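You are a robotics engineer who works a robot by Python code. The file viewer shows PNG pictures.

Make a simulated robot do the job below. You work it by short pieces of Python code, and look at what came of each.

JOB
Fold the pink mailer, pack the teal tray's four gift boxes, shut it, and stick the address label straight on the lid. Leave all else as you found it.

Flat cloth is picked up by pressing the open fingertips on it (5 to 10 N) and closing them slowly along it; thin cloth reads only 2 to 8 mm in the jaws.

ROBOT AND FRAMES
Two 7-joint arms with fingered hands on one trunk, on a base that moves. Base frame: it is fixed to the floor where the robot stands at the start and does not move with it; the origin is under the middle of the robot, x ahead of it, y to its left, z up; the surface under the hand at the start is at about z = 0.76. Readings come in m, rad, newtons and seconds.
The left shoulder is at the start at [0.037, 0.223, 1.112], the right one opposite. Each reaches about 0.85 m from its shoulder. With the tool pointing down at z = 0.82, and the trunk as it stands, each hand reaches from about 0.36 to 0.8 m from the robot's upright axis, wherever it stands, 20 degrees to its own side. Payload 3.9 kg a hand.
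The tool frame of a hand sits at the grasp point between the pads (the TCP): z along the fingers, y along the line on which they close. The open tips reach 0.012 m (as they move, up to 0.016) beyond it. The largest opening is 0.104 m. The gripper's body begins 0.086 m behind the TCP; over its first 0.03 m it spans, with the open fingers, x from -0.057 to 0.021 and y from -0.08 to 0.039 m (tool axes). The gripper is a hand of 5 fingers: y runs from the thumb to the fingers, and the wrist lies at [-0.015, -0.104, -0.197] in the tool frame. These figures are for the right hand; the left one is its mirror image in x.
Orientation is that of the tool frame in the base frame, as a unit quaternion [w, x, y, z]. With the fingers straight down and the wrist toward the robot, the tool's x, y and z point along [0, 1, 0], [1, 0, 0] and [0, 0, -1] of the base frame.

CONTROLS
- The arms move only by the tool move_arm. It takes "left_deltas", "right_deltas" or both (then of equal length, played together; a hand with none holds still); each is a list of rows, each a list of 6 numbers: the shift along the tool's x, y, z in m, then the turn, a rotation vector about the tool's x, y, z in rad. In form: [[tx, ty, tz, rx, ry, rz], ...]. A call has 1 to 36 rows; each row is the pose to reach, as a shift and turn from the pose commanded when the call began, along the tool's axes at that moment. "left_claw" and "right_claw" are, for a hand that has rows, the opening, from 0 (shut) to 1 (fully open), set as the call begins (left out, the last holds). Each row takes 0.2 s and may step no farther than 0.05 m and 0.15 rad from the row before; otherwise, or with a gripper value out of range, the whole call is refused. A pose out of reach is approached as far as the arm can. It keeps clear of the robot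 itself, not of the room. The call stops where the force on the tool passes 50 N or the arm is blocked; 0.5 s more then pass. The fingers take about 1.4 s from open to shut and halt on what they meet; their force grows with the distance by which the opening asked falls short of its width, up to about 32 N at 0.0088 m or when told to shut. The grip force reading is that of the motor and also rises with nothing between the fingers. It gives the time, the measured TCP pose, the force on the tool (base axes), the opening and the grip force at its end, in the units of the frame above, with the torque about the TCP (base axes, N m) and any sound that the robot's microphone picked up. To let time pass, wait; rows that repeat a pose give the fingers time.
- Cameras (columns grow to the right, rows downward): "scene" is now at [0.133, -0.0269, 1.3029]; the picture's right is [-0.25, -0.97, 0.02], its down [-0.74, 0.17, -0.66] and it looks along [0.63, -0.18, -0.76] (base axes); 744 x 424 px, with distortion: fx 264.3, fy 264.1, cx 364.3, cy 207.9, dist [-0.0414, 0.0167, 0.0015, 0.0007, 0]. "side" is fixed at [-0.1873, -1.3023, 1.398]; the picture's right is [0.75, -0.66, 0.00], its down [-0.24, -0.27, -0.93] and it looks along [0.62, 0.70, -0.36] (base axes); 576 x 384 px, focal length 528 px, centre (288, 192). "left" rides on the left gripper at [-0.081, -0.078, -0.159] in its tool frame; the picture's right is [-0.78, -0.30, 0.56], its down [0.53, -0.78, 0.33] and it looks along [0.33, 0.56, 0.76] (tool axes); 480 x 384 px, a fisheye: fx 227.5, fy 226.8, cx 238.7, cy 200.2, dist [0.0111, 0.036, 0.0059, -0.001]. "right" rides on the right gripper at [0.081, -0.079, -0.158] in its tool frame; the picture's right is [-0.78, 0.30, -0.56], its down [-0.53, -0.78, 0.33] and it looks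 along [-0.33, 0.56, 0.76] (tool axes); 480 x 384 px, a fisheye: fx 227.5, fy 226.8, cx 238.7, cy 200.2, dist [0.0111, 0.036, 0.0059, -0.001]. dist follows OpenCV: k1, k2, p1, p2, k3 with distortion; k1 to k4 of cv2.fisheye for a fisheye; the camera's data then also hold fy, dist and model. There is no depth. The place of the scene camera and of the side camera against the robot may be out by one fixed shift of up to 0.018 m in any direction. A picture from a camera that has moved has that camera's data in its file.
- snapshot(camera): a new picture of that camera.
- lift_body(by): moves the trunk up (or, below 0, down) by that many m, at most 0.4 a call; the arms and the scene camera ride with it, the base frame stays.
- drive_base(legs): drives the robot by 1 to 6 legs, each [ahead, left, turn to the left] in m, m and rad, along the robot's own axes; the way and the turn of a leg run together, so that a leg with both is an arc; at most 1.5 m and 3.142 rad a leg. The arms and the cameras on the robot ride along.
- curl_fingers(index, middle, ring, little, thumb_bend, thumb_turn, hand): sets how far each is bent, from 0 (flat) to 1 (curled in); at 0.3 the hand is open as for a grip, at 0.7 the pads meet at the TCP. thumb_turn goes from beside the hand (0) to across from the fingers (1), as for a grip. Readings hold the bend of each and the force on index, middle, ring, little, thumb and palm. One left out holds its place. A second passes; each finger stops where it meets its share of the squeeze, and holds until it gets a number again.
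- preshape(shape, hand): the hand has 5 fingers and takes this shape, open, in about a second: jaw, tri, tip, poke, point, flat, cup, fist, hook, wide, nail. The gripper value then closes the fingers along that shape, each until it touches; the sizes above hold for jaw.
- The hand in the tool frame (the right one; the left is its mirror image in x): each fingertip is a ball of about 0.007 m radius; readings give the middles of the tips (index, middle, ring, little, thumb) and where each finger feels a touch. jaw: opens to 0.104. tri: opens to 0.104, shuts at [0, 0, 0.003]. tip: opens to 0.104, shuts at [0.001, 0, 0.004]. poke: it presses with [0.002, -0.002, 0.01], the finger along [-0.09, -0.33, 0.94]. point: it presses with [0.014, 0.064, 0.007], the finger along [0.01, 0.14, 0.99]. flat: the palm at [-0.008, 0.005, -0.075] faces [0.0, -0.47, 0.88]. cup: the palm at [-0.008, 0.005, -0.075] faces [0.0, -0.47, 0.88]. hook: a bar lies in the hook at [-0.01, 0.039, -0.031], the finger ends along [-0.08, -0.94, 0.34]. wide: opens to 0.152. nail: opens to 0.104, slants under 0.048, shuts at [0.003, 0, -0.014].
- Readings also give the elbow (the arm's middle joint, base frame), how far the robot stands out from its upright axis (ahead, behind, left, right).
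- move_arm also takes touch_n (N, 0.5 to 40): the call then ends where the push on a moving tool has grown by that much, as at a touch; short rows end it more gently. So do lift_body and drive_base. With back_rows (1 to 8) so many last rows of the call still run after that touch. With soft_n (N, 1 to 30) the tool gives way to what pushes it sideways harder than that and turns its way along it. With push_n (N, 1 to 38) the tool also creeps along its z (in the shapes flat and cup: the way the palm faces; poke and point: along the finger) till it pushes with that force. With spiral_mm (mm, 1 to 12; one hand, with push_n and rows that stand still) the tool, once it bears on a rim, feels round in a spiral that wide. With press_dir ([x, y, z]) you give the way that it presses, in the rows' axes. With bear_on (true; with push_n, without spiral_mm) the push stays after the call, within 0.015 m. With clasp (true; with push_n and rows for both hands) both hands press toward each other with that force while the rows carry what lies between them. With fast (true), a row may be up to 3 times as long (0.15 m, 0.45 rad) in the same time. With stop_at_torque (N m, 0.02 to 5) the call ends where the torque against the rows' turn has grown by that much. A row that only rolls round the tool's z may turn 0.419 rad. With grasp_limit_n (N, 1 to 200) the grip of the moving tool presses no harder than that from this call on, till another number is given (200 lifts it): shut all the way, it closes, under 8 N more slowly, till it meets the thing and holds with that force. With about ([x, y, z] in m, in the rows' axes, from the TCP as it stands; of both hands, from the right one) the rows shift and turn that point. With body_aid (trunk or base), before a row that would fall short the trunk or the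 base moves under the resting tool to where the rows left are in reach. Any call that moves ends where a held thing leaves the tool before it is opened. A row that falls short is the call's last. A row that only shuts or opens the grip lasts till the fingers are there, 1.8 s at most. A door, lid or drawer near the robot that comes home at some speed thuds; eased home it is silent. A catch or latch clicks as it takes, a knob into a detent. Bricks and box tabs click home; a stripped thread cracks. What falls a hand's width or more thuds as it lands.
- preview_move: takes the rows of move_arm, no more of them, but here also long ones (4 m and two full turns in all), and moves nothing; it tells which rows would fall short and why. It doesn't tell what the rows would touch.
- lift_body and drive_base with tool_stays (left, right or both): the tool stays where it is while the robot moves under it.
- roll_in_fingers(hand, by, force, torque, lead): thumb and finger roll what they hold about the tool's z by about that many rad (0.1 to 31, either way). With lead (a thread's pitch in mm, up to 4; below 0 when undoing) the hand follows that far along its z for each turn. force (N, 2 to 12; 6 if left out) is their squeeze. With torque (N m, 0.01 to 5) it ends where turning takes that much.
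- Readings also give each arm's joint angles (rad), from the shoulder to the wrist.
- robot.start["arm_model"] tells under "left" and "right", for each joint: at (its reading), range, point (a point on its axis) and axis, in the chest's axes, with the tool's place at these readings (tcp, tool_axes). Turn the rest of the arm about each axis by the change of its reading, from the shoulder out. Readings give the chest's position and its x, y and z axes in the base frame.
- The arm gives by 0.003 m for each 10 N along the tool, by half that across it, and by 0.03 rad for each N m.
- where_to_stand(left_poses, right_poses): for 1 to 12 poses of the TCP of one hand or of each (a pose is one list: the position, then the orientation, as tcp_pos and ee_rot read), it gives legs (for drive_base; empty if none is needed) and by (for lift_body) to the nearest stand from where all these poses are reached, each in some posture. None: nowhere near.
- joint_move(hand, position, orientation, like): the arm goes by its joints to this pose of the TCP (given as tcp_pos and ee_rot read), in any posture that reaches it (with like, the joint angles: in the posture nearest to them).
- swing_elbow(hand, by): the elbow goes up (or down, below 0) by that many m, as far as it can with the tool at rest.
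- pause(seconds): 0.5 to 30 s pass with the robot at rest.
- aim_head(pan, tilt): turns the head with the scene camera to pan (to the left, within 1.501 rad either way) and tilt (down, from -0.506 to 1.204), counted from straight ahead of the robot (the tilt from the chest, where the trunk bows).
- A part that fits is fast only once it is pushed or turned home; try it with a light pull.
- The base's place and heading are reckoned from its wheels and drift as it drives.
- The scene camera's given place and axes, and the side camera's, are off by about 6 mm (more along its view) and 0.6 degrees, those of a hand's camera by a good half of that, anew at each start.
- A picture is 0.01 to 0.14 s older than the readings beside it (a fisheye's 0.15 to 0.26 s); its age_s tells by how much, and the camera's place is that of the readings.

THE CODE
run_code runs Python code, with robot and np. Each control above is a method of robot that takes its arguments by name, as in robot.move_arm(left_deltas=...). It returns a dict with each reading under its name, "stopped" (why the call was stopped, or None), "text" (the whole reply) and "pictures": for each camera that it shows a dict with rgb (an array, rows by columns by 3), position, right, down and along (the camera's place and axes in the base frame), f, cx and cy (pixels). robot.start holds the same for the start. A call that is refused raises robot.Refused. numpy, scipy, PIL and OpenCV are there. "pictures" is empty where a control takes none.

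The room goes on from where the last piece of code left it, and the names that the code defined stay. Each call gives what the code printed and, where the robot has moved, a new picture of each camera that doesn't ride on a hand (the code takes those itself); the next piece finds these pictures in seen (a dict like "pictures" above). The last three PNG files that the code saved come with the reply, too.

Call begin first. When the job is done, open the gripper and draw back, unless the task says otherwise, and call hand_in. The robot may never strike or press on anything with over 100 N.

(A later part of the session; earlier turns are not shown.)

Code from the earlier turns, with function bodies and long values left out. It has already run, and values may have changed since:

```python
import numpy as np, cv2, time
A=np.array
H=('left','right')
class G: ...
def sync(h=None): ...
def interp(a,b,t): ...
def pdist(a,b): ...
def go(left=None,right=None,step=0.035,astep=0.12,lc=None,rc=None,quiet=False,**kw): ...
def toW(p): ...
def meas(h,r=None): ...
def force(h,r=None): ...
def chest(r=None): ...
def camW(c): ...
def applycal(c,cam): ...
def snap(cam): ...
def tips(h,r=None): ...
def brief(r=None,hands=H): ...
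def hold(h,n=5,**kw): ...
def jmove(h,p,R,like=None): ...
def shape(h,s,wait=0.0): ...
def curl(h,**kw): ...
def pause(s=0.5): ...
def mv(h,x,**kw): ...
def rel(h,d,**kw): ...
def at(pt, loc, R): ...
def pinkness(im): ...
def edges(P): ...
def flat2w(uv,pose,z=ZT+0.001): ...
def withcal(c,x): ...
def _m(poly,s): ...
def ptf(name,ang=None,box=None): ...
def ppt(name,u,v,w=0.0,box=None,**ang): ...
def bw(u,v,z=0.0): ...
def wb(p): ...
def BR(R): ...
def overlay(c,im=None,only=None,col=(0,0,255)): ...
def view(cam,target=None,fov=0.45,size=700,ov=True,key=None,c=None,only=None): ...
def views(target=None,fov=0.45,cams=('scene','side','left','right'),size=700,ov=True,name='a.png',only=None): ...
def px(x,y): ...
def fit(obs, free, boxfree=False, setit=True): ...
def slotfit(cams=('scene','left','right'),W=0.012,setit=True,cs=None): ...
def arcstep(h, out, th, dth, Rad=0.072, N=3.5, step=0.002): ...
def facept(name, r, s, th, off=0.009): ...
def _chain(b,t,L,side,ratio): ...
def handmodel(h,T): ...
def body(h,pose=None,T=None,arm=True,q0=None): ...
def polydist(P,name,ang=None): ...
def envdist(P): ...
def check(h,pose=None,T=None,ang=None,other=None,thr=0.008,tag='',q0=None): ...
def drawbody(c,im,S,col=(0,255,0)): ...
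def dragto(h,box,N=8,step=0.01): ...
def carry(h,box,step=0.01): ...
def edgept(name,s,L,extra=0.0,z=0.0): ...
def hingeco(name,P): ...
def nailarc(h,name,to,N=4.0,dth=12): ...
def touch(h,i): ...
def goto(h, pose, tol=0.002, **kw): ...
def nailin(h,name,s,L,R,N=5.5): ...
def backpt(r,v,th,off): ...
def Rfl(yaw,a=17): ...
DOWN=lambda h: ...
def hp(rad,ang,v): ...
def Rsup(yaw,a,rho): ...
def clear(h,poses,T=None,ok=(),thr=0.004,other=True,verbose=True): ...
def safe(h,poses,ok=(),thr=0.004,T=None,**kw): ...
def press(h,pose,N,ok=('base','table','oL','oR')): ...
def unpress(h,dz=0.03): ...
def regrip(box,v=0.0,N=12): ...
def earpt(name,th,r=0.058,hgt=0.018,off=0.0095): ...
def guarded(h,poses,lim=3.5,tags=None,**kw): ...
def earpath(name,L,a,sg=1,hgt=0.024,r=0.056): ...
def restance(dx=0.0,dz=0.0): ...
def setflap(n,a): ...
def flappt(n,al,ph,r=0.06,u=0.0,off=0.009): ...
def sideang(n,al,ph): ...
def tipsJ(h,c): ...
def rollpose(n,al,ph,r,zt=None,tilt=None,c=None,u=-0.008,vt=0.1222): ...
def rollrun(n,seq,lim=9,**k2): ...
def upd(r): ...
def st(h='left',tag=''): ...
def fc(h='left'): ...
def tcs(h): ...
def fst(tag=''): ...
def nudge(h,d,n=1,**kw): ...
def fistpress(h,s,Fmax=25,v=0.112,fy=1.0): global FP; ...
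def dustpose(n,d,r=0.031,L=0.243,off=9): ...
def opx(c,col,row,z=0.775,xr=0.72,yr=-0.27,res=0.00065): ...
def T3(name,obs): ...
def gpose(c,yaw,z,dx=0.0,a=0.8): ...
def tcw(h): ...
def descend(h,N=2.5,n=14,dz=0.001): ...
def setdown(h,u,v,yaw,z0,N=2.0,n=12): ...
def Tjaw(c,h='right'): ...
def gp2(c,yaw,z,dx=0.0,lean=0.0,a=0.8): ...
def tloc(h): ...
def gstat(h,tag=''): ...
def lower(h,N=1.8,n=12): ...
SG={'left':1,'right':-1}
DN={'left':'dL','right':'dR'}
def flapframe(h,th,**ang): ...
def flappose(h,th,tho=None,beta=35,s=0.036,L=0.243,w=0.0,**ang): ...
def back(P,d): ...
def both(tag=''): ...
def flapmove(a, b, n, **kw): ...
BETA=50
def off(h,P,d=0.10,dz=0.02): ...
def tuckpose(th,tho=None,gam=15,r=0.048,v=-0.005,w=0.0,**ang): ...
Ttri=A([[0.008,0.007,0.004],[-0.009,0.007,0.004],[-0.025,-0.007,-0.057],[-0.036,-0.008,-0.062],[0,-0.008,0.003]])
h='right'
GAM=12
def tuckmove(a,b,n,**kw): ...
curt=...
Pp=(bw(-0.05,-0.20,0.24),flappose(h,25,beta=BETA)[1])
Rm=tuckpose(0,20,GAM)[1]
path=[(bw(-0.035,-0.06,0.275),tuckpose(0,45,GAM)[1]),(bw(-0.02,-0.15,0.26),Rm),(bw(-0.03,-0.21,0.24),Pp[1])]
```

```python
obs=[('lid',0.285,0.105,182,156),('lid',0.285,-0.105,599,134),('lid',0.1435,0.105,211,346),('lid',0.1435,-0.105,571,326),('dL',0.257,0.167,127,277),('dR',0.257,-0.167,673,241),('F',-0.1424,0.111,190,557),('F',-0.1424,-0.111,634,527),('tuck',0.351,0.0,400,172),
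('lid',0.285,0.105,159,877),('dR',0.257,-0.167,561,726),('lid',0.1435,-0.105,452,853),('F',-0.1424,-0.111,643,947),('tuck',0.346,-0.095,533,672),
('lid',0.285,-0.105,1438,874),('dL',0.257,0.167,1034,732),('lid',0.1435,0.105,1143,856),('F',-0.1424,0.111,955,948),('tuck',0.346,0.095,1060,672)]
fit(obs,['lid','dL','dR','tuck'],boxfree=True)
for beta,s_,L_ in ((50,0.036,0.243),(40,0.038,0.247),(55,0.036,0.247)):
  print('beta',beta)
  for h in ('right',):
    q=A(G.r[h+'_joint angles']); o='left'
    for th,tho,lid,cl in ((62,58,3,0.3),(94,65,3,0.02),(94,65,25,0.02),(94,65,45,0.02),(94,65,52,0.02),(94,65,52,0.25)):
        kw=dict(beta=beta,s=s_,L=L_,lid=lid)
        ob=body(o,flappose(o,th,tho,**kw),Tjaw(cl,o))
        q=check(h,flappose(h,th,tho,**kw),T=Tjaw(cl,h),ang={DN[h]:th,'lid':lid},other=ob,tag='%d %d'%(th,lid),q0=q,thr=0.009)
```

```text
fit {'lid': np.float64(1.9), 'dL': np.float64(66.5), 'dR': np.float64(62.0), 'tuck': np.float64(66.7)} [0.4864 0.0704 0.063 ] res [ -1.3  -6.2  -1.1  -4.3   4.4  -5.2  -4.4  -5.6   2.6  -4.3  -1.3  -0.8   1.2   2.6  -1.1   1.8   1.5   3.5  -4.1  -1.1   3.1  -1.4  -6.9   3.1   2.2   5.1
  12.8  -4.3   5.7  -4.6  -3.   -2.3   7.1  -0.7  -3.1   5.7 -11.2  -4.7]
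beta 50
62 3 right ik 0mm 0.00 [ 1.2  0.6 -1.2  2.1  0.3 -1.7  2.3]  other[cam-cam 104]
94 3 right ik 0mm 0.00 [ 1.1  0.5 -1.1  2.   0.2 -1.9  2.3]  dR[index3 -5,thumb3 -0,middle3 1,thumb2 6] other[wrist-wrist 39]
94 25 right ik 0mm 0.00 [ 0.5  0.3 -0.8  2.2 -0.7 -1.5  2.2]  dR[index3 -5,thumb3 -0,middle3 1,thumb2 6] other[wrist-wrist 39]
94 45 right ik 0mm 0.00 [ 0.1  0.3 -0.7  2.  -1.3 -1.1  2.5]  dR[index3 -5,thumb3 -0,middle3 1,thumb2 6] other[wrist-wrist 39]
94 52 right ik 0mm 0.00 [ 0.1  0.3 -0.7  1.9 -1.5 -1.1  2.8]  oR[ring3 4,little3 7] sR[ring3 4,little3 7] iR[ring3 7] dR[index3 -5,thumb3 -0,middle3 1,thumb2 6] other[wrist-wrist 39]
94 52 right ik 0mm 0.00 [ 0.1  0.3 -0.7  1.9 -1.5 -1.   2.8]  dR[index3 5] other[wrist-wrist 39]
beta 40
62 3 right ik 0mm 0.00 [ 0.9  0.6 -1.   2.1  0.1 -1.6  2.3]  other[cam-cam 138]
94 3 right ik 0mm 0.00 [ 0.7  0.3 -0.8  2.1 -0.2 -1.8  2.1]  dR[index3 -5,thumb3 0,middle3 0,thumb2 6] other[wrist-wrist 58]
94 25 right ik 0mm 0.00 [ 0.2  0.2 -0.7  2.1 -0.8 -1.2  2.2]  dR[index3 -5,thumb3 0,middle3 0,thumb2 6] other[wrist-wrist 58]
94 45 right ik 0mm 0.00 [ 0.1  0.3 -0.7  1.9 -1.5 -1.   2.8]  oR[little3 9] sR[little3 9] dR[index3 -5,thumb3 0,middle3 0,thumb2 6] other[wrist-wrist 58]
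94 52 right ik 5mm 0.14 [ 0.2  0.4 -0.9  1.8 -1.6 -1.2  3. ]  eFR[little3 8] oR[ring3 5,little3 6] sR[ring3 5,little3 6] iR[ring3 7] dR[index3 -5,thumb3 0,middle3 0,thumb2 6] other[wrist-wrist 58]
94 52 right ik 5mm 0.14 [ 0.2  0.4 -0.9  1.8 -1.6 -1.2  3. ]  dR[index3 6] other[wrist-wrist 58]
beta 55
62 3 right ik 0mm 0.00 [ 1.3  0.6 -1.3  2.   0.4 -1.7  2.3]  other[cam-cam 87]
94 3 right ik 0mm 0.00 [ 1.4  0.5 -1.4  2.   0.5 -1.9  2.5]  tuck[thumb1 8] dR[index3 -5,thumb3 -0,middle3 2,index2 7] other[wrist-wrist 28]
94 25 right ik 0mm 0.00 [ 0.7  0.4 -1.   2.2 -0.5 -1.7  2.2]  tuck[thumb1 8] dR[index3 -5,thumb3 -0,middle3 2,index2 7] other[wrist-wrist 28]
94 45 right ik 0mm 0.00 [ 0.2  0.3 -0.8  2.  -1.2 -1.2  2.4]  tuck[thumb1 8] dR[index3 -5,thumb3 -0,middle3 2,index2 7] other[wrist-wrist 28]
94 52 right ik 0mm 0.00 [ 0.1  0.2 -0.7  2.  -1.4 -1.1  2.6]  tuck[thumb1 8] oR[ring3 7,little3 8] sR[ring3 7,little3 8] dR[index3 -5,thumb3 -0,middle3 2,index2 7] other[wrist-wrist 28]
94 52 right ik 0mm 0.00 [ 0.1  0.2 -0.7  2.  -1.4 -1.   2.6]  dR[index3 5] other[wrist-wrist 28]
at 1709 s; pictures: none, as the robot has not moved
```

```python
def fp3(h,th,tho,lid):
    beta=45+10*max(0,lid-2)/44
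    return flappose(h,th,tho,beta=beta,s=0.037,L=0.246,lid=lid)
seq=[(62,56,2),(94,63,2),(94,63,15),(94,63,30),(94,63,46)]
for h in H:
    q=A(G.r[h+'_joint angles']); o='left' if h=='right' else 'right'
    for th,tho,lid in seq:
        q=check(h,fp3(h,th,tho,lid),T=Tjaw(0.02,h),ang={DN[h]:th,'lid':lid},other=body(o,fp3(o,th,tho,lid),Tjaw(0.02,o)),tag='%d %d'%(th,lid),q0=q,thr=0.009)
for a in seq+seq[::-1][1:]:
    P={h:off(h,fp3(h,*a),0.09,0.01) for h in H}
    assert all(clear(h,[P[h]],verbose=False,ok=('reach',)) for h in H)
    go(left=P['left'],right=P['right'],astep=0.08,step=0.02,quiet=True)
    print(a,[np.round(G.r[h+'_joint angles'],2) for h in H],[l for l in G.r['text'].split('\n') if 'reach' in l])
```

```text
62 2 left ik 0mm 0.00 [ 1.   0.5 -1.   2.1  0.1 -1.8  2.3]  dL[index3 -1,middle3 -0,thumb3 0,ring3 2] other[cam-cam 128]
94 2 left ik 0mm 0.00 [ 0.8  0.2 -0.8  2.1 -0.3 -1.9  2. ]  dL[index3 -5,thumb3 -0,middle3 1,thumb2 6] other[wrist-wrist 62]
94 15 left ik 0mm 0.00 [ 0.4  0.  -0.6  2.1 -0.7 -1.6  1.8]  dL[index3 -5,thumb3 -0,middle3 1,thumb2 6] other[wrist-wrist 55]
94 30 left ik 0mm 0.00 [ 0.2  0.1 -0.7  2.1 -1.  -1.4  2. ]  dL[index3 -5,thumb3 -0,middle3 1,thumb2 7] other[cam-cam 47]
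94 46 left ik 0mm 0.00 [ 0.1  0.1 -0.7  2.  -1.4 -1.2  2.4]  dL[index3 -5,thumb3 -0,middle3 2,index2 7] other[cam-cam 37]
62 2 right ik 0mm 0.00 [ 1.1  0.6 -1.1  2.1  0.2 -1.6  2.3]  dR[index3 -1,middle3 -0,thumb3 0,ring3 2] other[cam-cam 128]
94 2 right ik 0mm 0.00 [ 1.   0.5 -1.   2.1  0.  -1.8  2.2]  dR[index3 -5,thumb3 -0,middle3 1,thumb2 6] other[wrist-wrist 62]
94 15 right ik 0mm 0.00 [ 0.6  0.3 -0.8  2.2 -0.4 -1.6  2. ]  dR[index3 -5,thumb3 -0,middle3 1,thumb2 6] other[wrist-wrist 55]
94 30 right ik 0mm 0.00 [ 0.2  0.2 -0.7  2.2 -0.8 -1.3  2. ]  dR[index3 -5,thumb3 -0,middle3 1,thumb2 7] other[cam-cam 47]
94 46 right ik 0mm 0.00 [ 0.1  0.2 -0.7  2.  -1.2 -1.   2.4]  dR[index3 -5,thumb3 -0,middle3 2,index2 7] other[cam-cam 37]
(62, 56, 2) [array([ 1.06,  0.9 , -1.07,  2.21,  0.3 , -1.61,  2.37]), array([ 1.2 ,  0.96, -1.22,  2.15,  0.4 , -1.4 ,  2.35])] []
(94, 63, 2) [array([ 1.08,  0.75, -1.1 ,  2.19,  0.23, -1.83,  2.44]), array([ 1.2 ,  0.84, -1.23,  2.16,  0.34, -1.62,  2.45])] []
(94, 63, 15) [array([ 0.98,  0.78, -1.21,  2.28, -0.08, -1.82,  2.55]), array([ 1.11,  0.89, -1.33,  2.26,  0.03, -1.61,  2.6 ])] []
(94, 63, 30) [array([ 0.79,  0.77, -1.28,  2.28, -0.49, -1.78,  2.62]), array([ 0.96,  0.89, -1.45,  2.27, -0.4 , -1.62,  2.75])] []
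(94, 63, 46) [array([ 0.52,  0.71, -1.22,  2.15, -0.95, -1.66,  2.71]), array([ 0.71,  0.85, -1.41,  2.15, -0.84, -1.59,  2.88])] []
(94, 63, 30) [array([ 0.61,  0.72, -1.07,  2.28, -0.58, -1.7 ,  2.49]), array([ 0.82,  0.87, -1.28,  2.28, -0.43, -1.58,  2.65])] []
(94, 63, 15) [array([ 0.73,  0.68, -0.93,  2.28, -0.2 , -1.78,  2.32]), array([ 0.97,  0.86, -1.17,  2.26, -0.02, -1.61,  2.5 ])] []
(94, 63, 2) [array([ 0.84,  0.61, -0.81,  2.18,  0.05, -1.86,  2.19]), array([ 1.07,  0.8 , -1.08,  2.16,  0.28, -1.66,  2.35])] []
(62, 56, 2) [array([ 0.8 ,  0.75, -0.74,  2.21,  0.19, -1.68,  2.13]), array([ 1.05,  0.93, -1.04,  2.16,  0.36, -1.44,  2.26])] []
at 1721 s; pictures: scene, side
```

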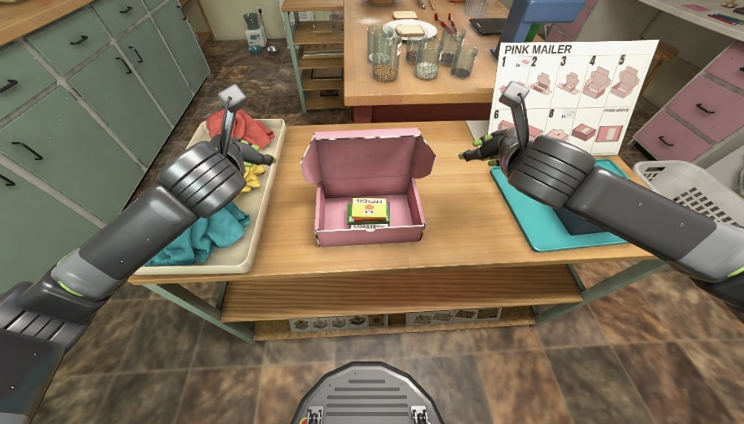

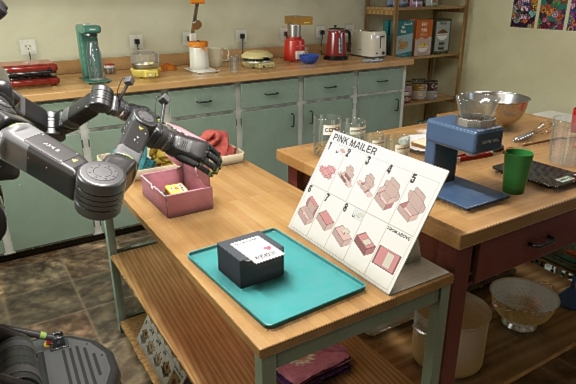

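```python
P0={h:fp3(h,G.ang[DN[h]],59,2) for h in H}
pre={h:back(P0[h],0.06) for h in H}
mid={h:off(h,pre[h],0.05,0.0) for h in H}
for h in H: print(clear(h,[mid[h],pre[h],P0[h]]))
go(left=[mid['left'],pre['left'],P0['left']],right=[mid['right'],pre['right'],P0['right']],step=0.012,quiet=True); both('in')
print([np.round(G.r[h+'_joint angles'],2) for h in H],[pdist(P0[h],meas(h)) for h in H])
views(bw(0.03,0,0.14),0.45,name='a.png',ov=True)
```

```text
clear left dL-thumb3 12
True
clear right dR-index3 13
True
in l ff=[0.0, 0.1, 0.1, 0.1, 0.0, 0.0] F=[0.  0.4 0.6] w=0.0317 | r ff=[0.1, 0.0, 0.0, 0.0, 0.0, 0.0] F=[-0.5  0.6 -0.1] w=0.0294
[array([ 1.14,  0.57, -1.22,  2.12,  0.19, -1.87,  2.49]), array([ 1.11,  0.63, -1.16,  2.1 ,  0.22, -1.69,  2.37])] [(np.float64(0.00146809895753696), np.float64(0.006116883555869185)), (np.float64(0.0011896993532980148), np.float64(0.0020242747633425883))]
at 1725 s; pictures: scene, side, a.png
```

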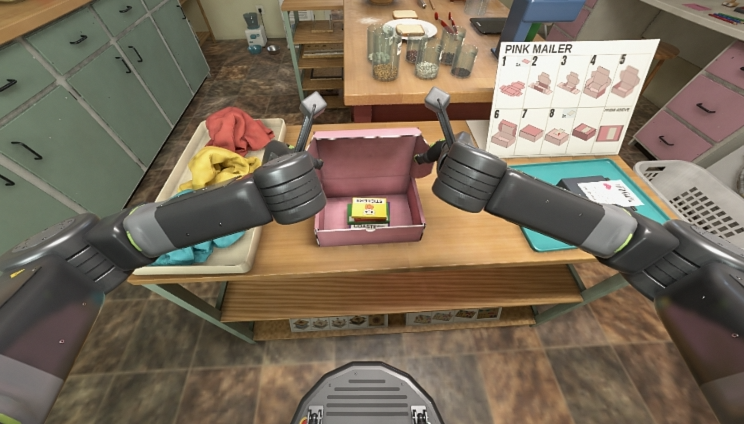

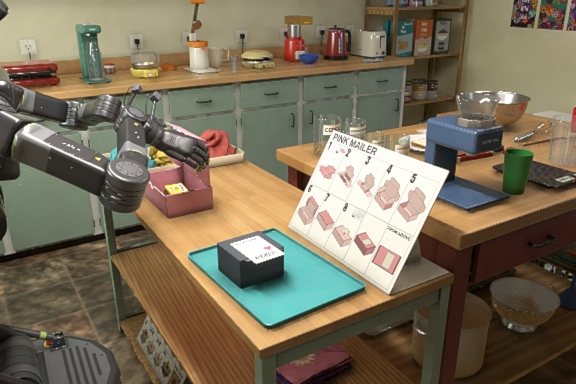

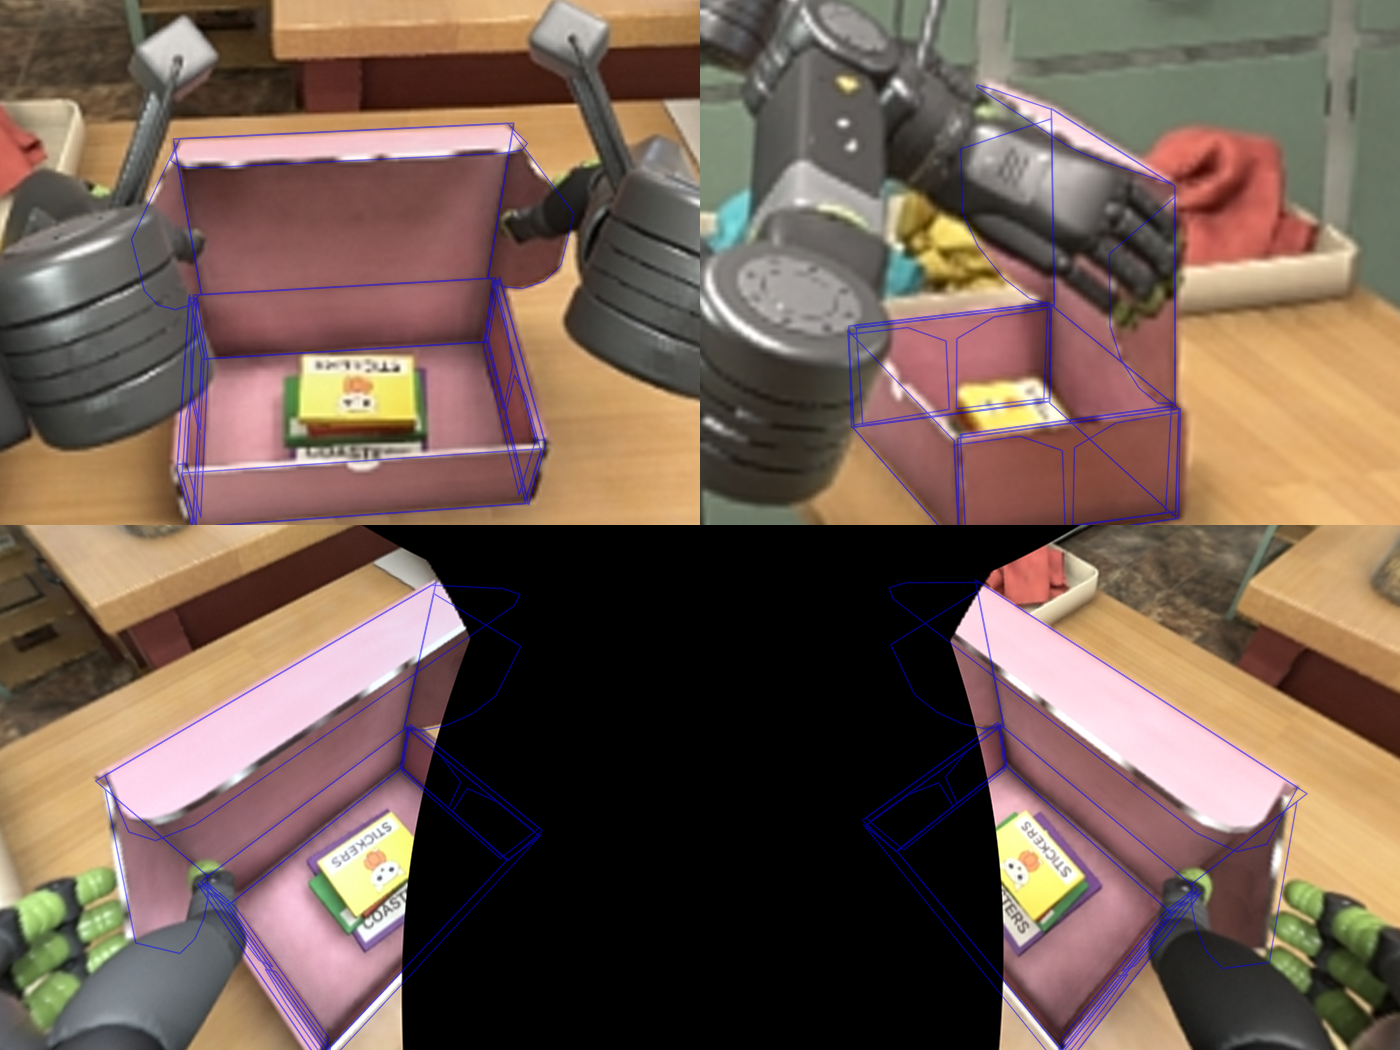

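```python
r=upd(robot.move_arm(left_deltas=[[0]*6]*7,right_deltas=[[0]*6]*7,left_claw=0.0,right_claw=0.0,grasp_limit_n=10)); both('shut')
def move3(a,b,n):
    P={h:[fp3(h,*(A(a[h],float)+(A(b[h])-A(a[h]))*(j+1)/n)) for j in range(n)] for h in H}
    go(left=P['left'],right=P['right'],step=0.01,astep=0.06,quiet=True)
cur={h:(G.ang[DN[h]],59,2) for h in H}
for tgt,n in (((80,61,2),5),((97,63,2),5),((97,63,9),4),((97,63,16),4)):
    b={h:tgt for h in H}; move3(cur,b,n); cur=b; both(str(tgt))
    if max(np.linalg.norm(force(h)) for h in H)>11 or 'reach' in G.r['text']: print('halt'); break
print([np.round(G.r[h+'_joint angles'],2) for h in H]); print([tcs(h) for h in H])
G.ang['dL']=G.ang['dR']=93; G.ang['lid']=cur['left'][2]
views(bw(0.03,0,0.12),0.42,name='a.png',ov=True)
```

```text
shut l ff=[5.1, 1.0, 1.8, 0.0, 7.1, 0.1] F=[0.1 0.1 1.3] w=0.0025 | r ff=[5.6, 1.7, 2.3, 0.0, 9.5, 0.1] F=[0.8 0.5 0.3] w=0.0000
(80, 61, 2) l ff=[10.1, 0.8, 0.1, 0.1, 7.0, 0.0] F=[-0.4  3.  -0.1] w=0.0019 | r ff=[10.5, 1.5, 0.2, 0.0, 8.6, 0.0] F=[-0.3 -2.7  0.4] w=0.0000
(97, 63, 2) l ff=[14.0, 0.5, 0.1, 0.0, 7.4, 0.1] F=[-1.   7.3 -1.5] w=0.0019 | r ff=[16.1, 1.3, 0.1, 0.0, 9.7, 0.0] F=[ 0.2 -7.4  1.1] w=0.0000
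(97, 63, 9) l ff=[13.6, 0.4, 0.0, 0.0, 7.6, 0.1] F=[0.2 6.6 0.2] w=0.0022 | r ff=[16.6, 0.7, 0.1, 0.1, 9.4, 0.1] F=[ 0.8 -7.4  1.2] w=0.0000
(97, 63, 16) l ff=[14.1, 0.5, 0.1, 0.0, 8.1, 0.1] F=[-0.6  7.1  1.5] w=0.0030 | r ff=[15.5, 0.8, 0.0, 0.1, 9.4, 0.1] F=[-0.9 -7.   1.6] w=0.0000
[array([ 1.06,  0.48, -1.35,  2.15, -0.15, -2.  ,  2.6 ]), array([ 1.04,  0.56, -1.32,  2.16, -0.13, -1.82,  2.54])]
[[[0.0229, 0.1048, 0.1671], [0.0123, 0.1038, 0.1543], None, None, [0.0088, 0.1016, 0.1635]], [[0.021, -0.1026, 0.1671], [0.0083, -0.1023, 0.1537], None, None, [0.008, -0.0995, 0.162]]]
at 1733 s; pictures: scene, side, a.png
```

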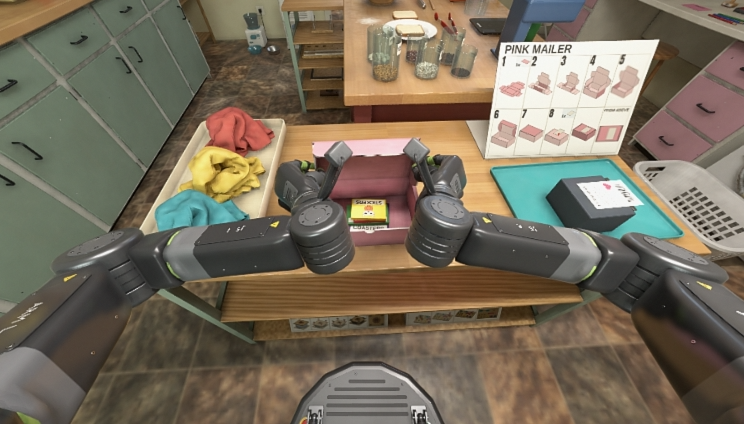

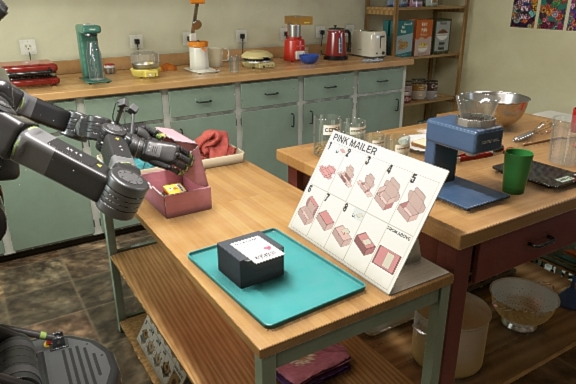

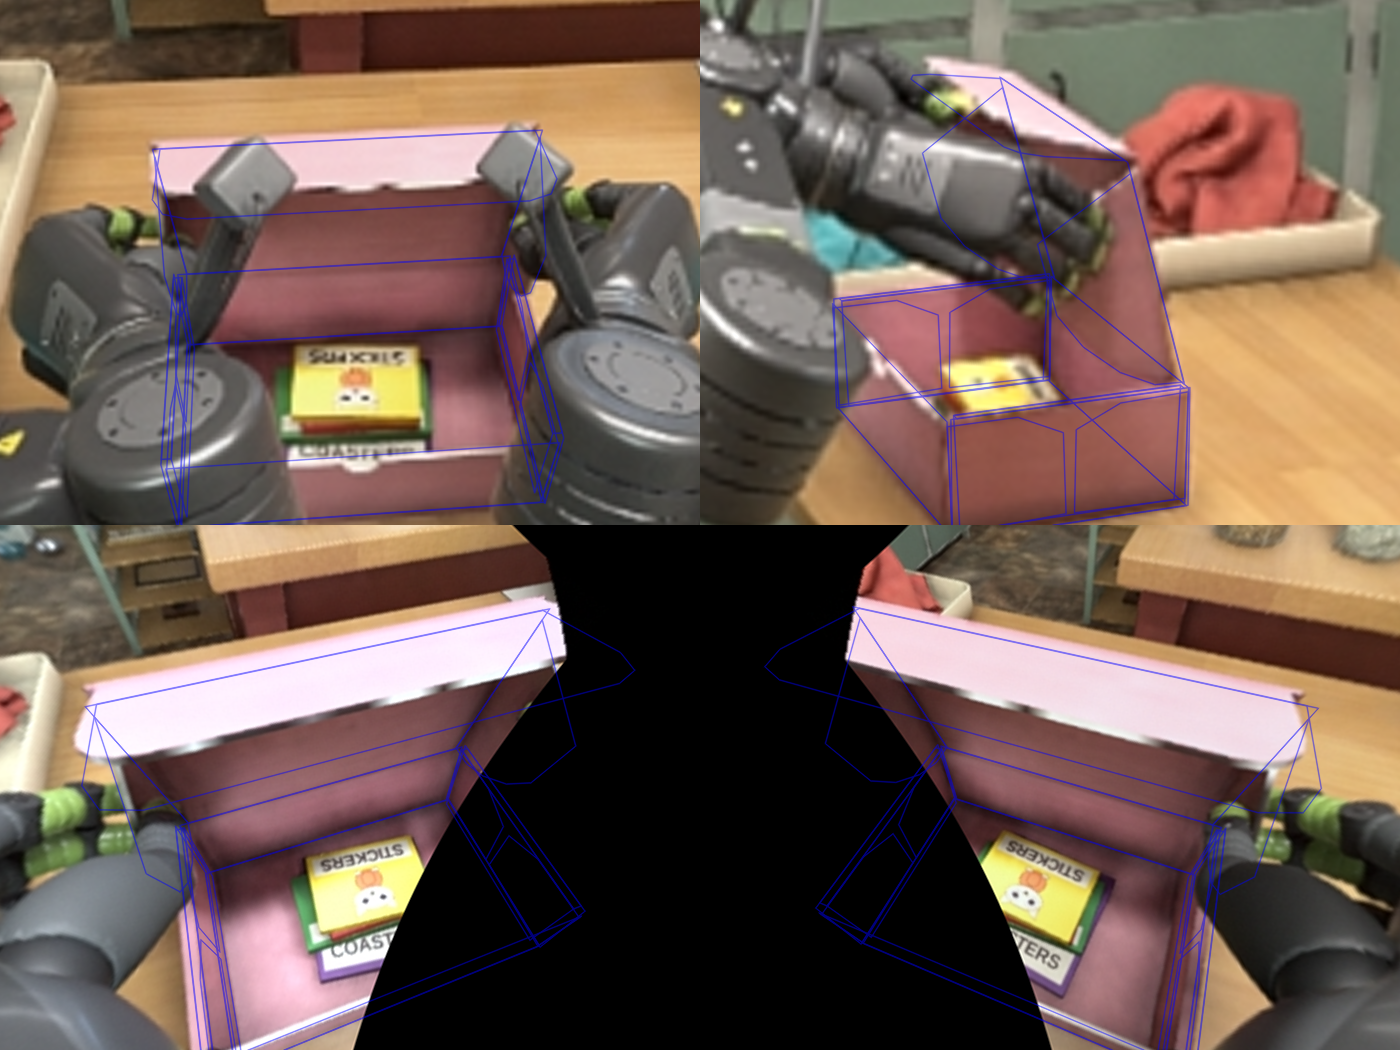

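```python
for tgt,n in (((97,61,24),4),((96,61,32),4),((96,61,40),4),((95,61,47),4)):
    b={h:tgt for h in H}; move3(cur,b,n); cur=b; both(str(tgt)); print([np.round(G.r[h+'_joint angles'],2) for h in H])
    if max(np.linalg.norm(force(h)) for h in H)>11 or 'reach' in G.r['text']: print('halt'); break
print([tcs(h) for h in H])
G.ang['lid']=cur['left'][2]-3
views(bw(0.0,0,0.10),0.42,name='a.png',ov=True)
```

```text
(97, 61, 24) l ff=[14.5, 0.3, 0.0, 0.0, 7.8, 0.1] F=[-1.5  8.3  2.6] w=0.0030 | r ff=[17.2, 0.5, 0.0, 0.1, 9.8, 0.0] F=[ 0.9 -7.7  3. ] w=0.0000
[array([ 0.92,  0.49, -1.36,  2.17, -0.41, -1.95,  2.55]), array([ 0.96,  0.59, -1.37,  2.19, -0.34, -1.77,  2.57])]
(96, 61, 32) l ff=[13.1, 0.4, 0.1, 0.1, 7.6, 0.0] F=[-2.4  6.   2.4] w=0.0024 | r ff=[16.3, 0.4, 0.0, 0.0, 9.5, 0.0] F=[-0.5 -7.5  2.8] w=0.0000
[array([ 0.78,  0.48, -1.35,  2.14, -0.66, -1.89,  2.53]), array([ 0.8 ,  0.58, -1.34,  2.17, -0.58, -1.71,  2.56])]
(96, 61, 40) l ff=[14.4, 0.2, 0.0, 0.0, 7.9, 0.0] F=[-2.1  6.9  2.3] w=0.0022 | r ff=[16.8, 0.5, 0.0, 0.0, 10.0, 0.0] F=[ 0.3 -7.   3.7] w=0.0000
[array([ 0.64,  0.46, -1.32,  2.08, -0.89, -1.8 ,  2.55]), array([ 0.71,  0.57, -1.36,  2.11, -0.8 , -1.67,  2.63])]
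(95, 61, 47) l ff=[13.4, 0.2, 0.0, 0.1, 7.5, 0.0] F=[-0.4  5.9  1.6] w=0.0017 | r ff=[16.1, 0.4, 0.0, 0.0, 9.5, 0.1] F=[-1.5 -7.   2.6] w=0.0000
[array([ 0.52,  0.44, -1.27,  2.01, -1.08, -1.7 ,  2.6 ]), array([ 0.67,  0.56, -1.41,  2.04, -0.95, -1.66,  2.72])]
[[[-0.0203, 0.1052, 0.1294], None, None, None, [-0.0308, 0.1013, 0.1175]], [[-0.0191, -0.1027, 0.1293], [-0.0256, -0.104, 0.1119], None, None, [-0.0281, -0.1016, 0.1173]]]
at 1738 s; pictures: scene, side, a.png
```

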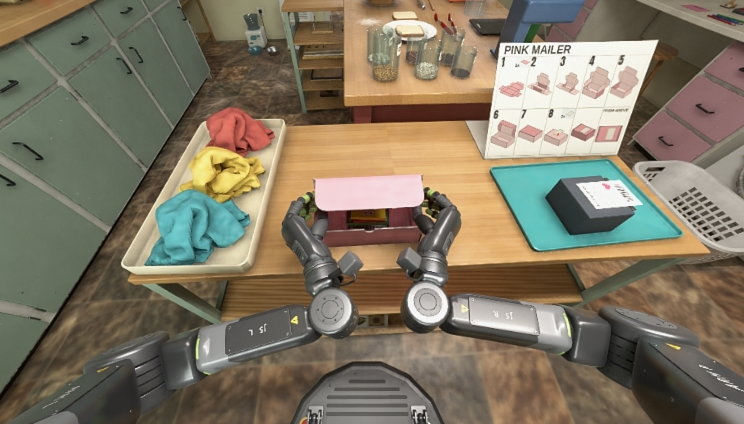

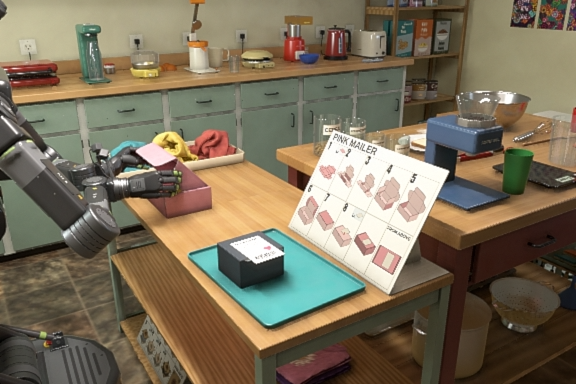

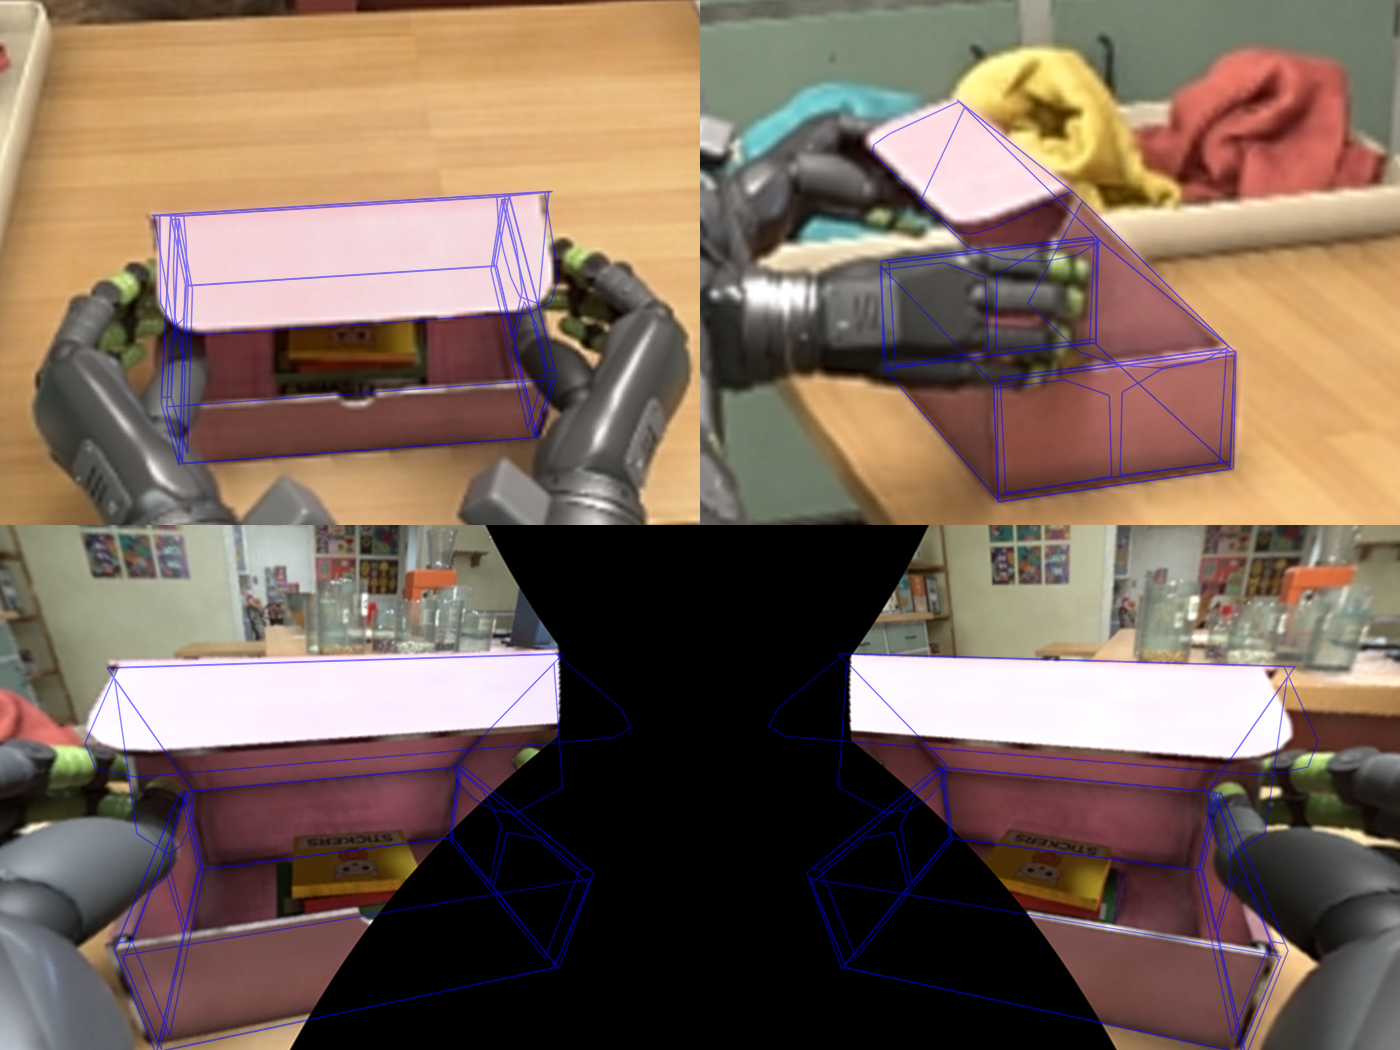

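```python
for tgt,n in (((94,61,53),4),):
    b={h:tgt for h in H}; move3(cur,b,n); cur=b; both(str(tgt)); print([np.round(G.r[h+'_joint angles'],2) for h in H])
pause(2)
for tgt,n in (((90,63,48),3),((88,64,43),3)):
    b={h:tgt for h in H}; move3(cur,b,n); cur=b; both(str(tgt))
r=upd(robot.move_arm(left_deltas=[[0]*6]*4,right_deltas=[[0]*6]*4,left_claw=0.2,right_claw=0.2)); both('open')
G.ang['dL']=G.ang['dR']=89; G.ang['lid']=38
views(bw(0.0,0,0.10),0.42,name='a.png',ov=True)
```

```text
(94, 61, 53) l ff=[13.3, 0.2, 0.1, 0.0, 7.6, 0.0] F=[-2.   6.1  1.7] w=0.0017 | r ff=[15.6, 0.4, 0.0, 0.0, 9.4, 0.1] F=[-1.  -5.9  3.3] w=0.0000
[array([ 0.45,  0.42, -1.25,  1.93, -1.22, -1.66,  2.67]), array([ 0.59,  0.55, -1.38,  1.96, -1.09, -1.62,  2.79])]
(90, 63, 48) l ff=[9.8, 0.6, 0.0, 0.1, 6.7, 0.0] F=[-0.6  4.2  2. ] w=0.0015 | r ff=[12.3, 0.5, 0.1, 0.0, 8.5, 0.0] F=[-0.6 -4.2  0.9] w=0.0000
(88, 64, 43) l ff=[9.0, 0.9, 0.0, 0.0, 6.7, 0.0] F=[-0.9  3.6  0.2] w=0.0015 | r ff=[11.0, 0.7, 0.0, 0.1, 8.8, 0.1] F=[-0.2 -2.5  0.5] w=0.0000
open l ff=[0.4, 0.0, 0.0, 0.1, 0.0, 0.0] F=[-0.5 -0.2 -0.2] w=0.0216 | r ff=[0.1, 0.0, 0.0, 0.0, 0.1, 0.0] F=[ 0.5 -0.5 -0.3] w=0.0210
at 1746 s; pictures: scene, side, a.png
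```

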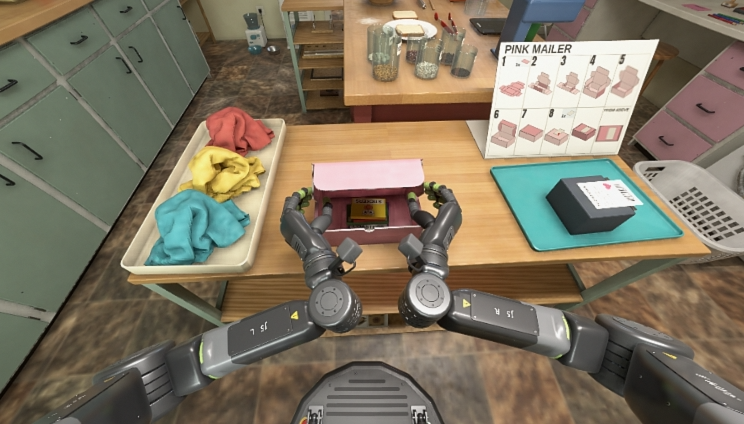

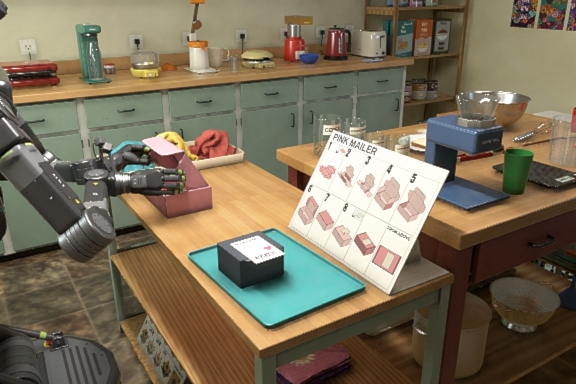

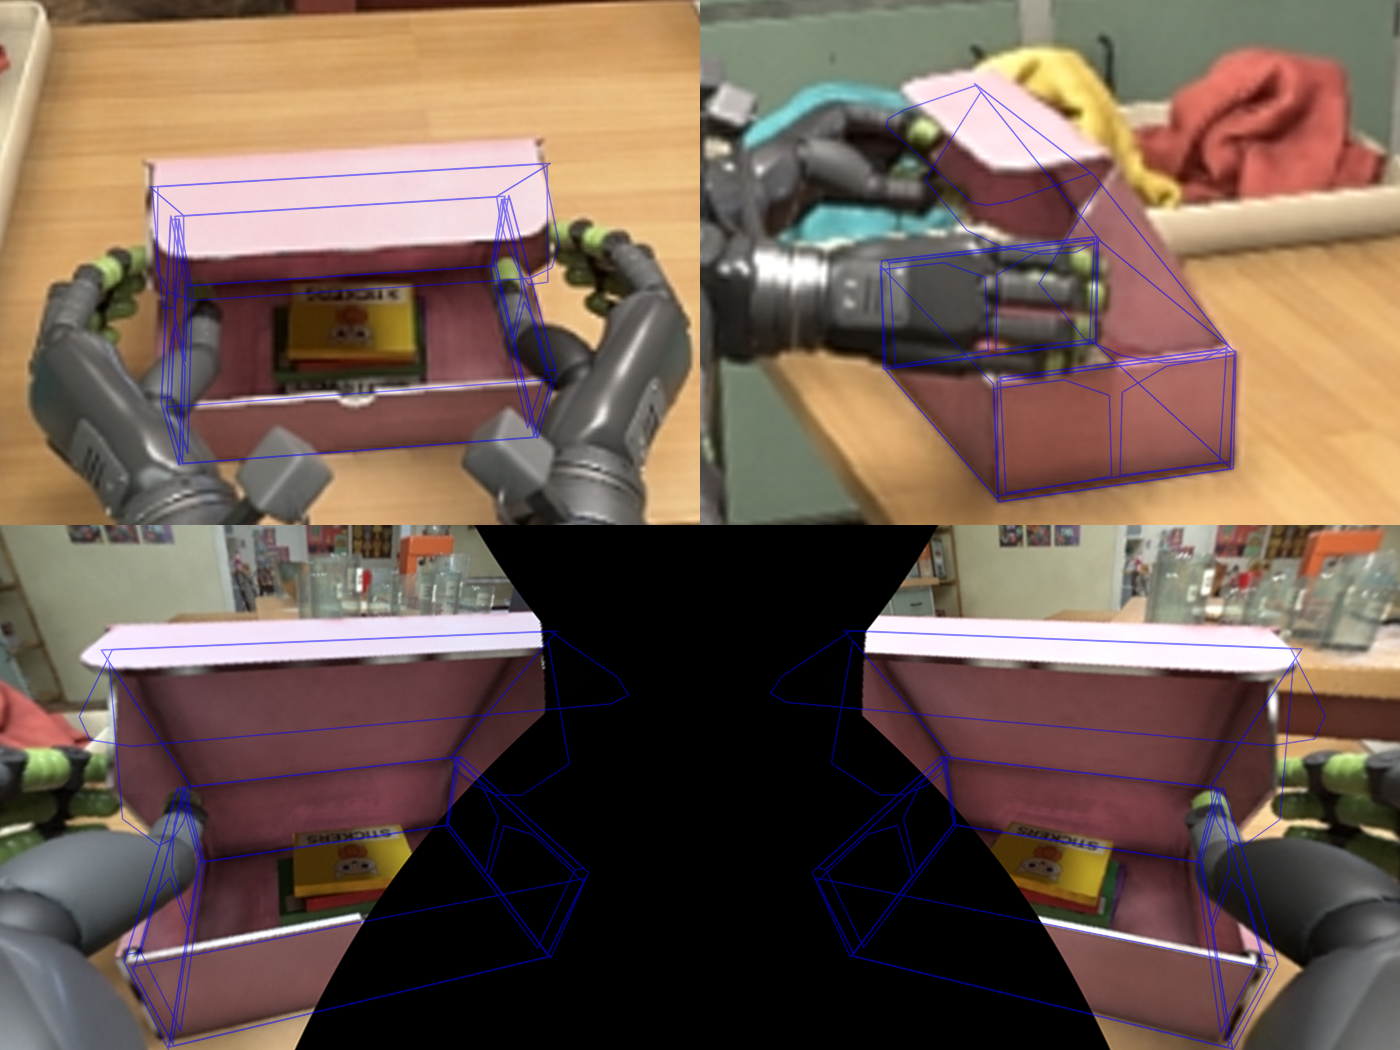

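```python
G.ang['lid']=30; G.ang['tuck']=64
P={h:back(G.cmd[h],0.03) for h in H}
go(left=P['left'],right=P['right'],step=0.008,lc=0.26,rc=0.26,quiet=True); both('b1')
P={h:(G.cmd[h][0]+BR(np.eye(3))@A([-0.025,SG[h]*0.03,0.005]),G.cmd[h][1]) for h in H}
for h in H: print(clear(h,[P[h]]))
go(left=P['left'],right=P['right'],step=0.01,quiet=True); both('b2')
P={h:[(bw(-0.07,SG[h]*0.20,0.16),fp3(h,60,50,25)[1]),(bw(-0.03,SG[h]*0.21,0.15),Rfl(-SG[h]*50,10))] for h in H}
for h in H: print(clear(h,P[h]))
go(left=P['left'],right=P['right'],step=0.02,astep=0.09,quiet=True); print([np.round(G.r[h+'_joint angles'],2) for h in H])
views(bw(0.02,0,0.11),0.36,name='a.png',ov=False,size=800)
```

```text
b1 l ff=[0.0, 0.1, 0.0, 0.0, 0.0, 0.1] F=[1.4 0.6 0.3] w=0.0271 | r ff=[0.0, 0.0, 0.0, 0.0, 0.1, 0.1] F=[-0.3 -0.4 -0.5] w=0.0267
clear left 
True
clear right 
True
b2 l ff=[0.0, 0.0, 0.1, 0.0, 0.0, 0.0] F=[-0.3  0.3  0.3] w=0.0271 | r ff=[0.1, 0.0, 0.0, 0.1, 0.1, 0.0] F=[ 0.3 -0.9  1. ] w=0.0267
clear left reach-ik -7
False
clear right 
True
!! left off by 0.0449 m 1.818 rad
!! right off by 0.0436 m 1.783 rad
[array([ 0.35,  0.83, -0.96,  2.51, -0.64, -1.56,  2.33]), array([ 0.59,  1.1 , -1.09,  2.48, -0.4 , -1.34,  2.51])]
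at 1750 s; pictures: scene, side, a.png
```

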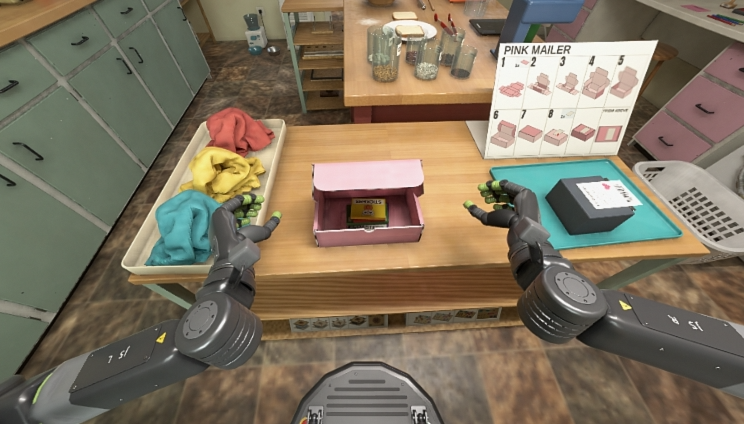

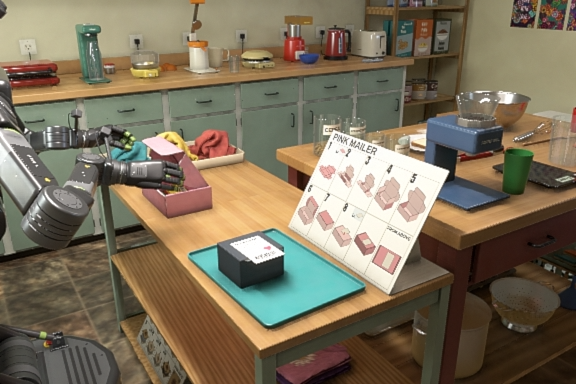

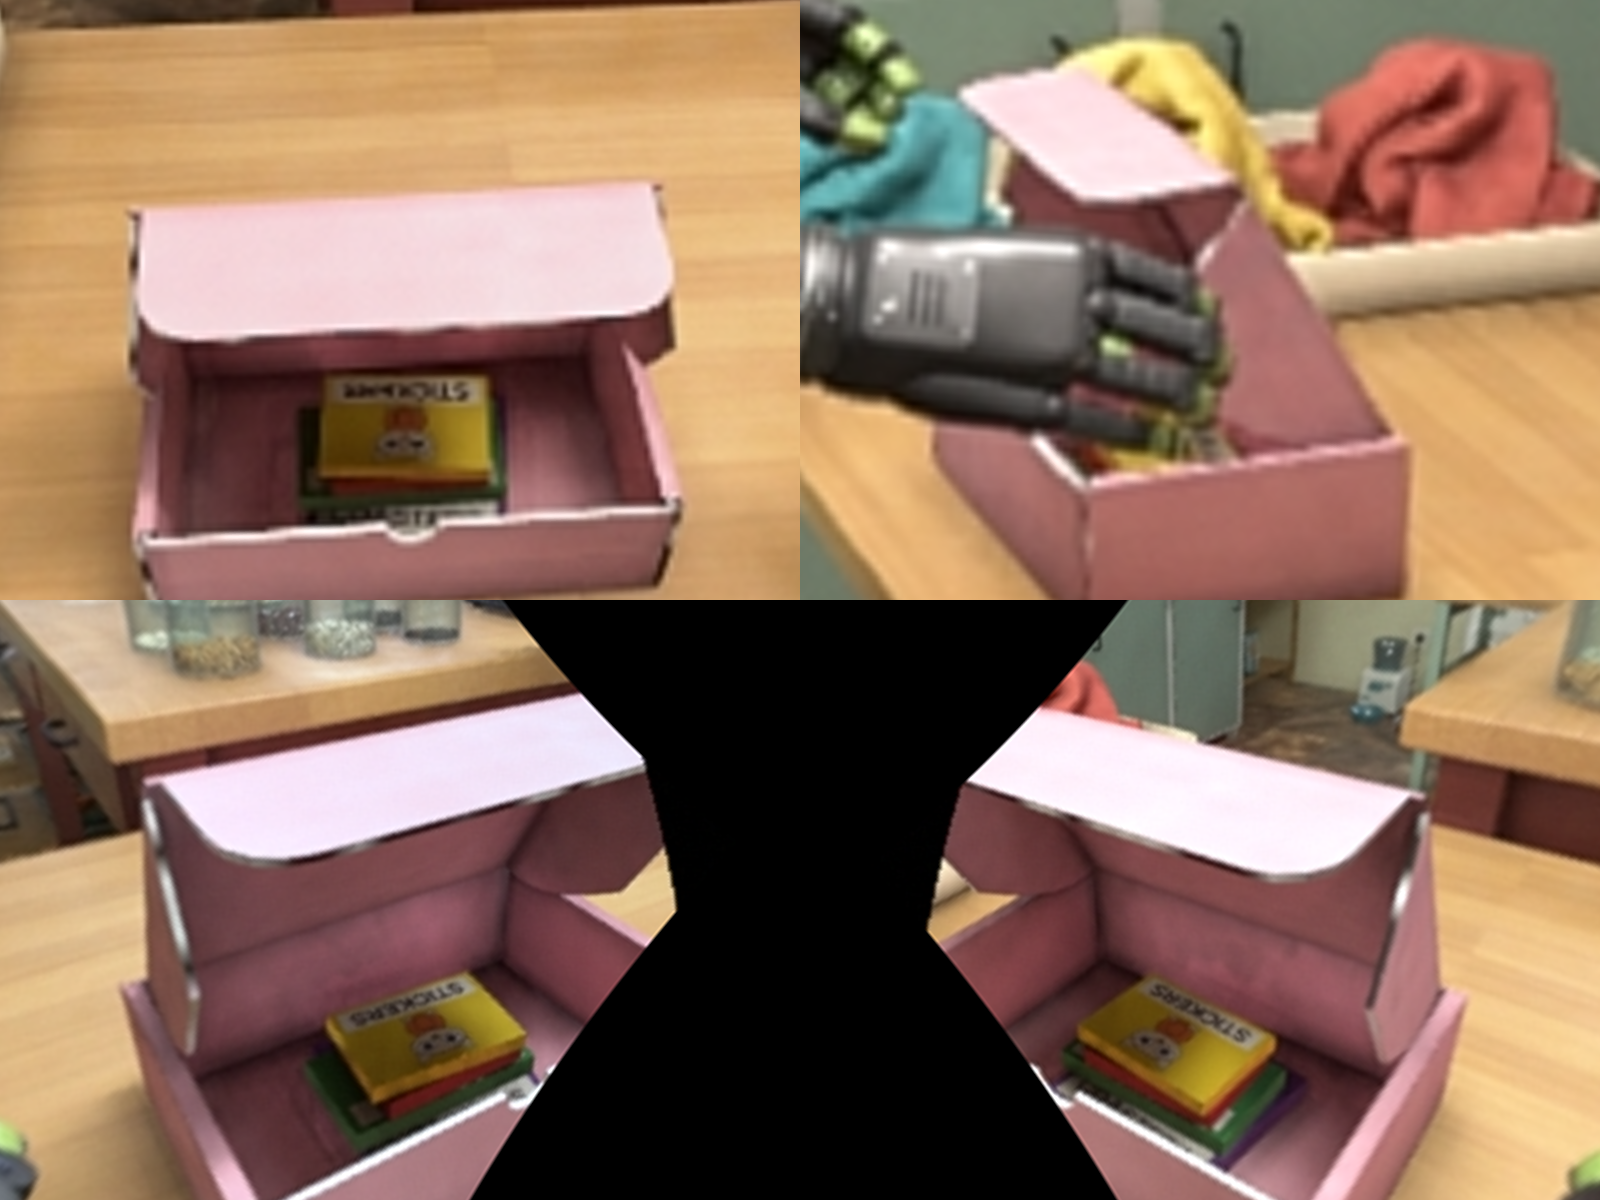

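```python
sync()
obs=[('lid',0.285,0.105,131,211),('lid',0.285,-0.105,662,185),('F',-0.1424,0.111,145,543),('F',-0.1424,-0.111,673,509),('tuck',0.351,0.0,408,330),
('lid',0.285,0.105,146,782),('dL',0.257,0.167,196,992),('dL',0.212,0.167,190,1053),('lid',0.1435,-0.105,510,872),('dR',0.188,-0.157,625,888),
('lid',0.285,-0.105,1423,799),('dR',0.257,-0.167,1371,1008),('dR',0.212,-0.167,1380,1060),('lid',0.1435,0.105,1096,874),('dL',0.188,0.157,980,890)]
fit(obs,['lid','dL','dR','tuck'],boxfree=True)
views(bw(0.02,0,0.11),0.36,name='a.png',ov=True,size=800)
```

```text
fit {'lid': np.float64(30.0), 'dL': np.float64(86.4), 'dR': np.float64(85.1), 'tuck': np.float64(64.4)} [0.4782 0.0722 0.0462] res [ -4.8  -4.3   4.9  -1.1  -1.3  12.6  -0.3  18.4   2.2   0.   -8.7   0.5  -3.   10.2  -0.2   4.6   1.4   1.4 -21.9  13.8  12.8  -9.1   2.4   2.1   5.9   5.6
   0.1  -7.4  22.1   2.3]
at 1750 s; pictures: a.png
```

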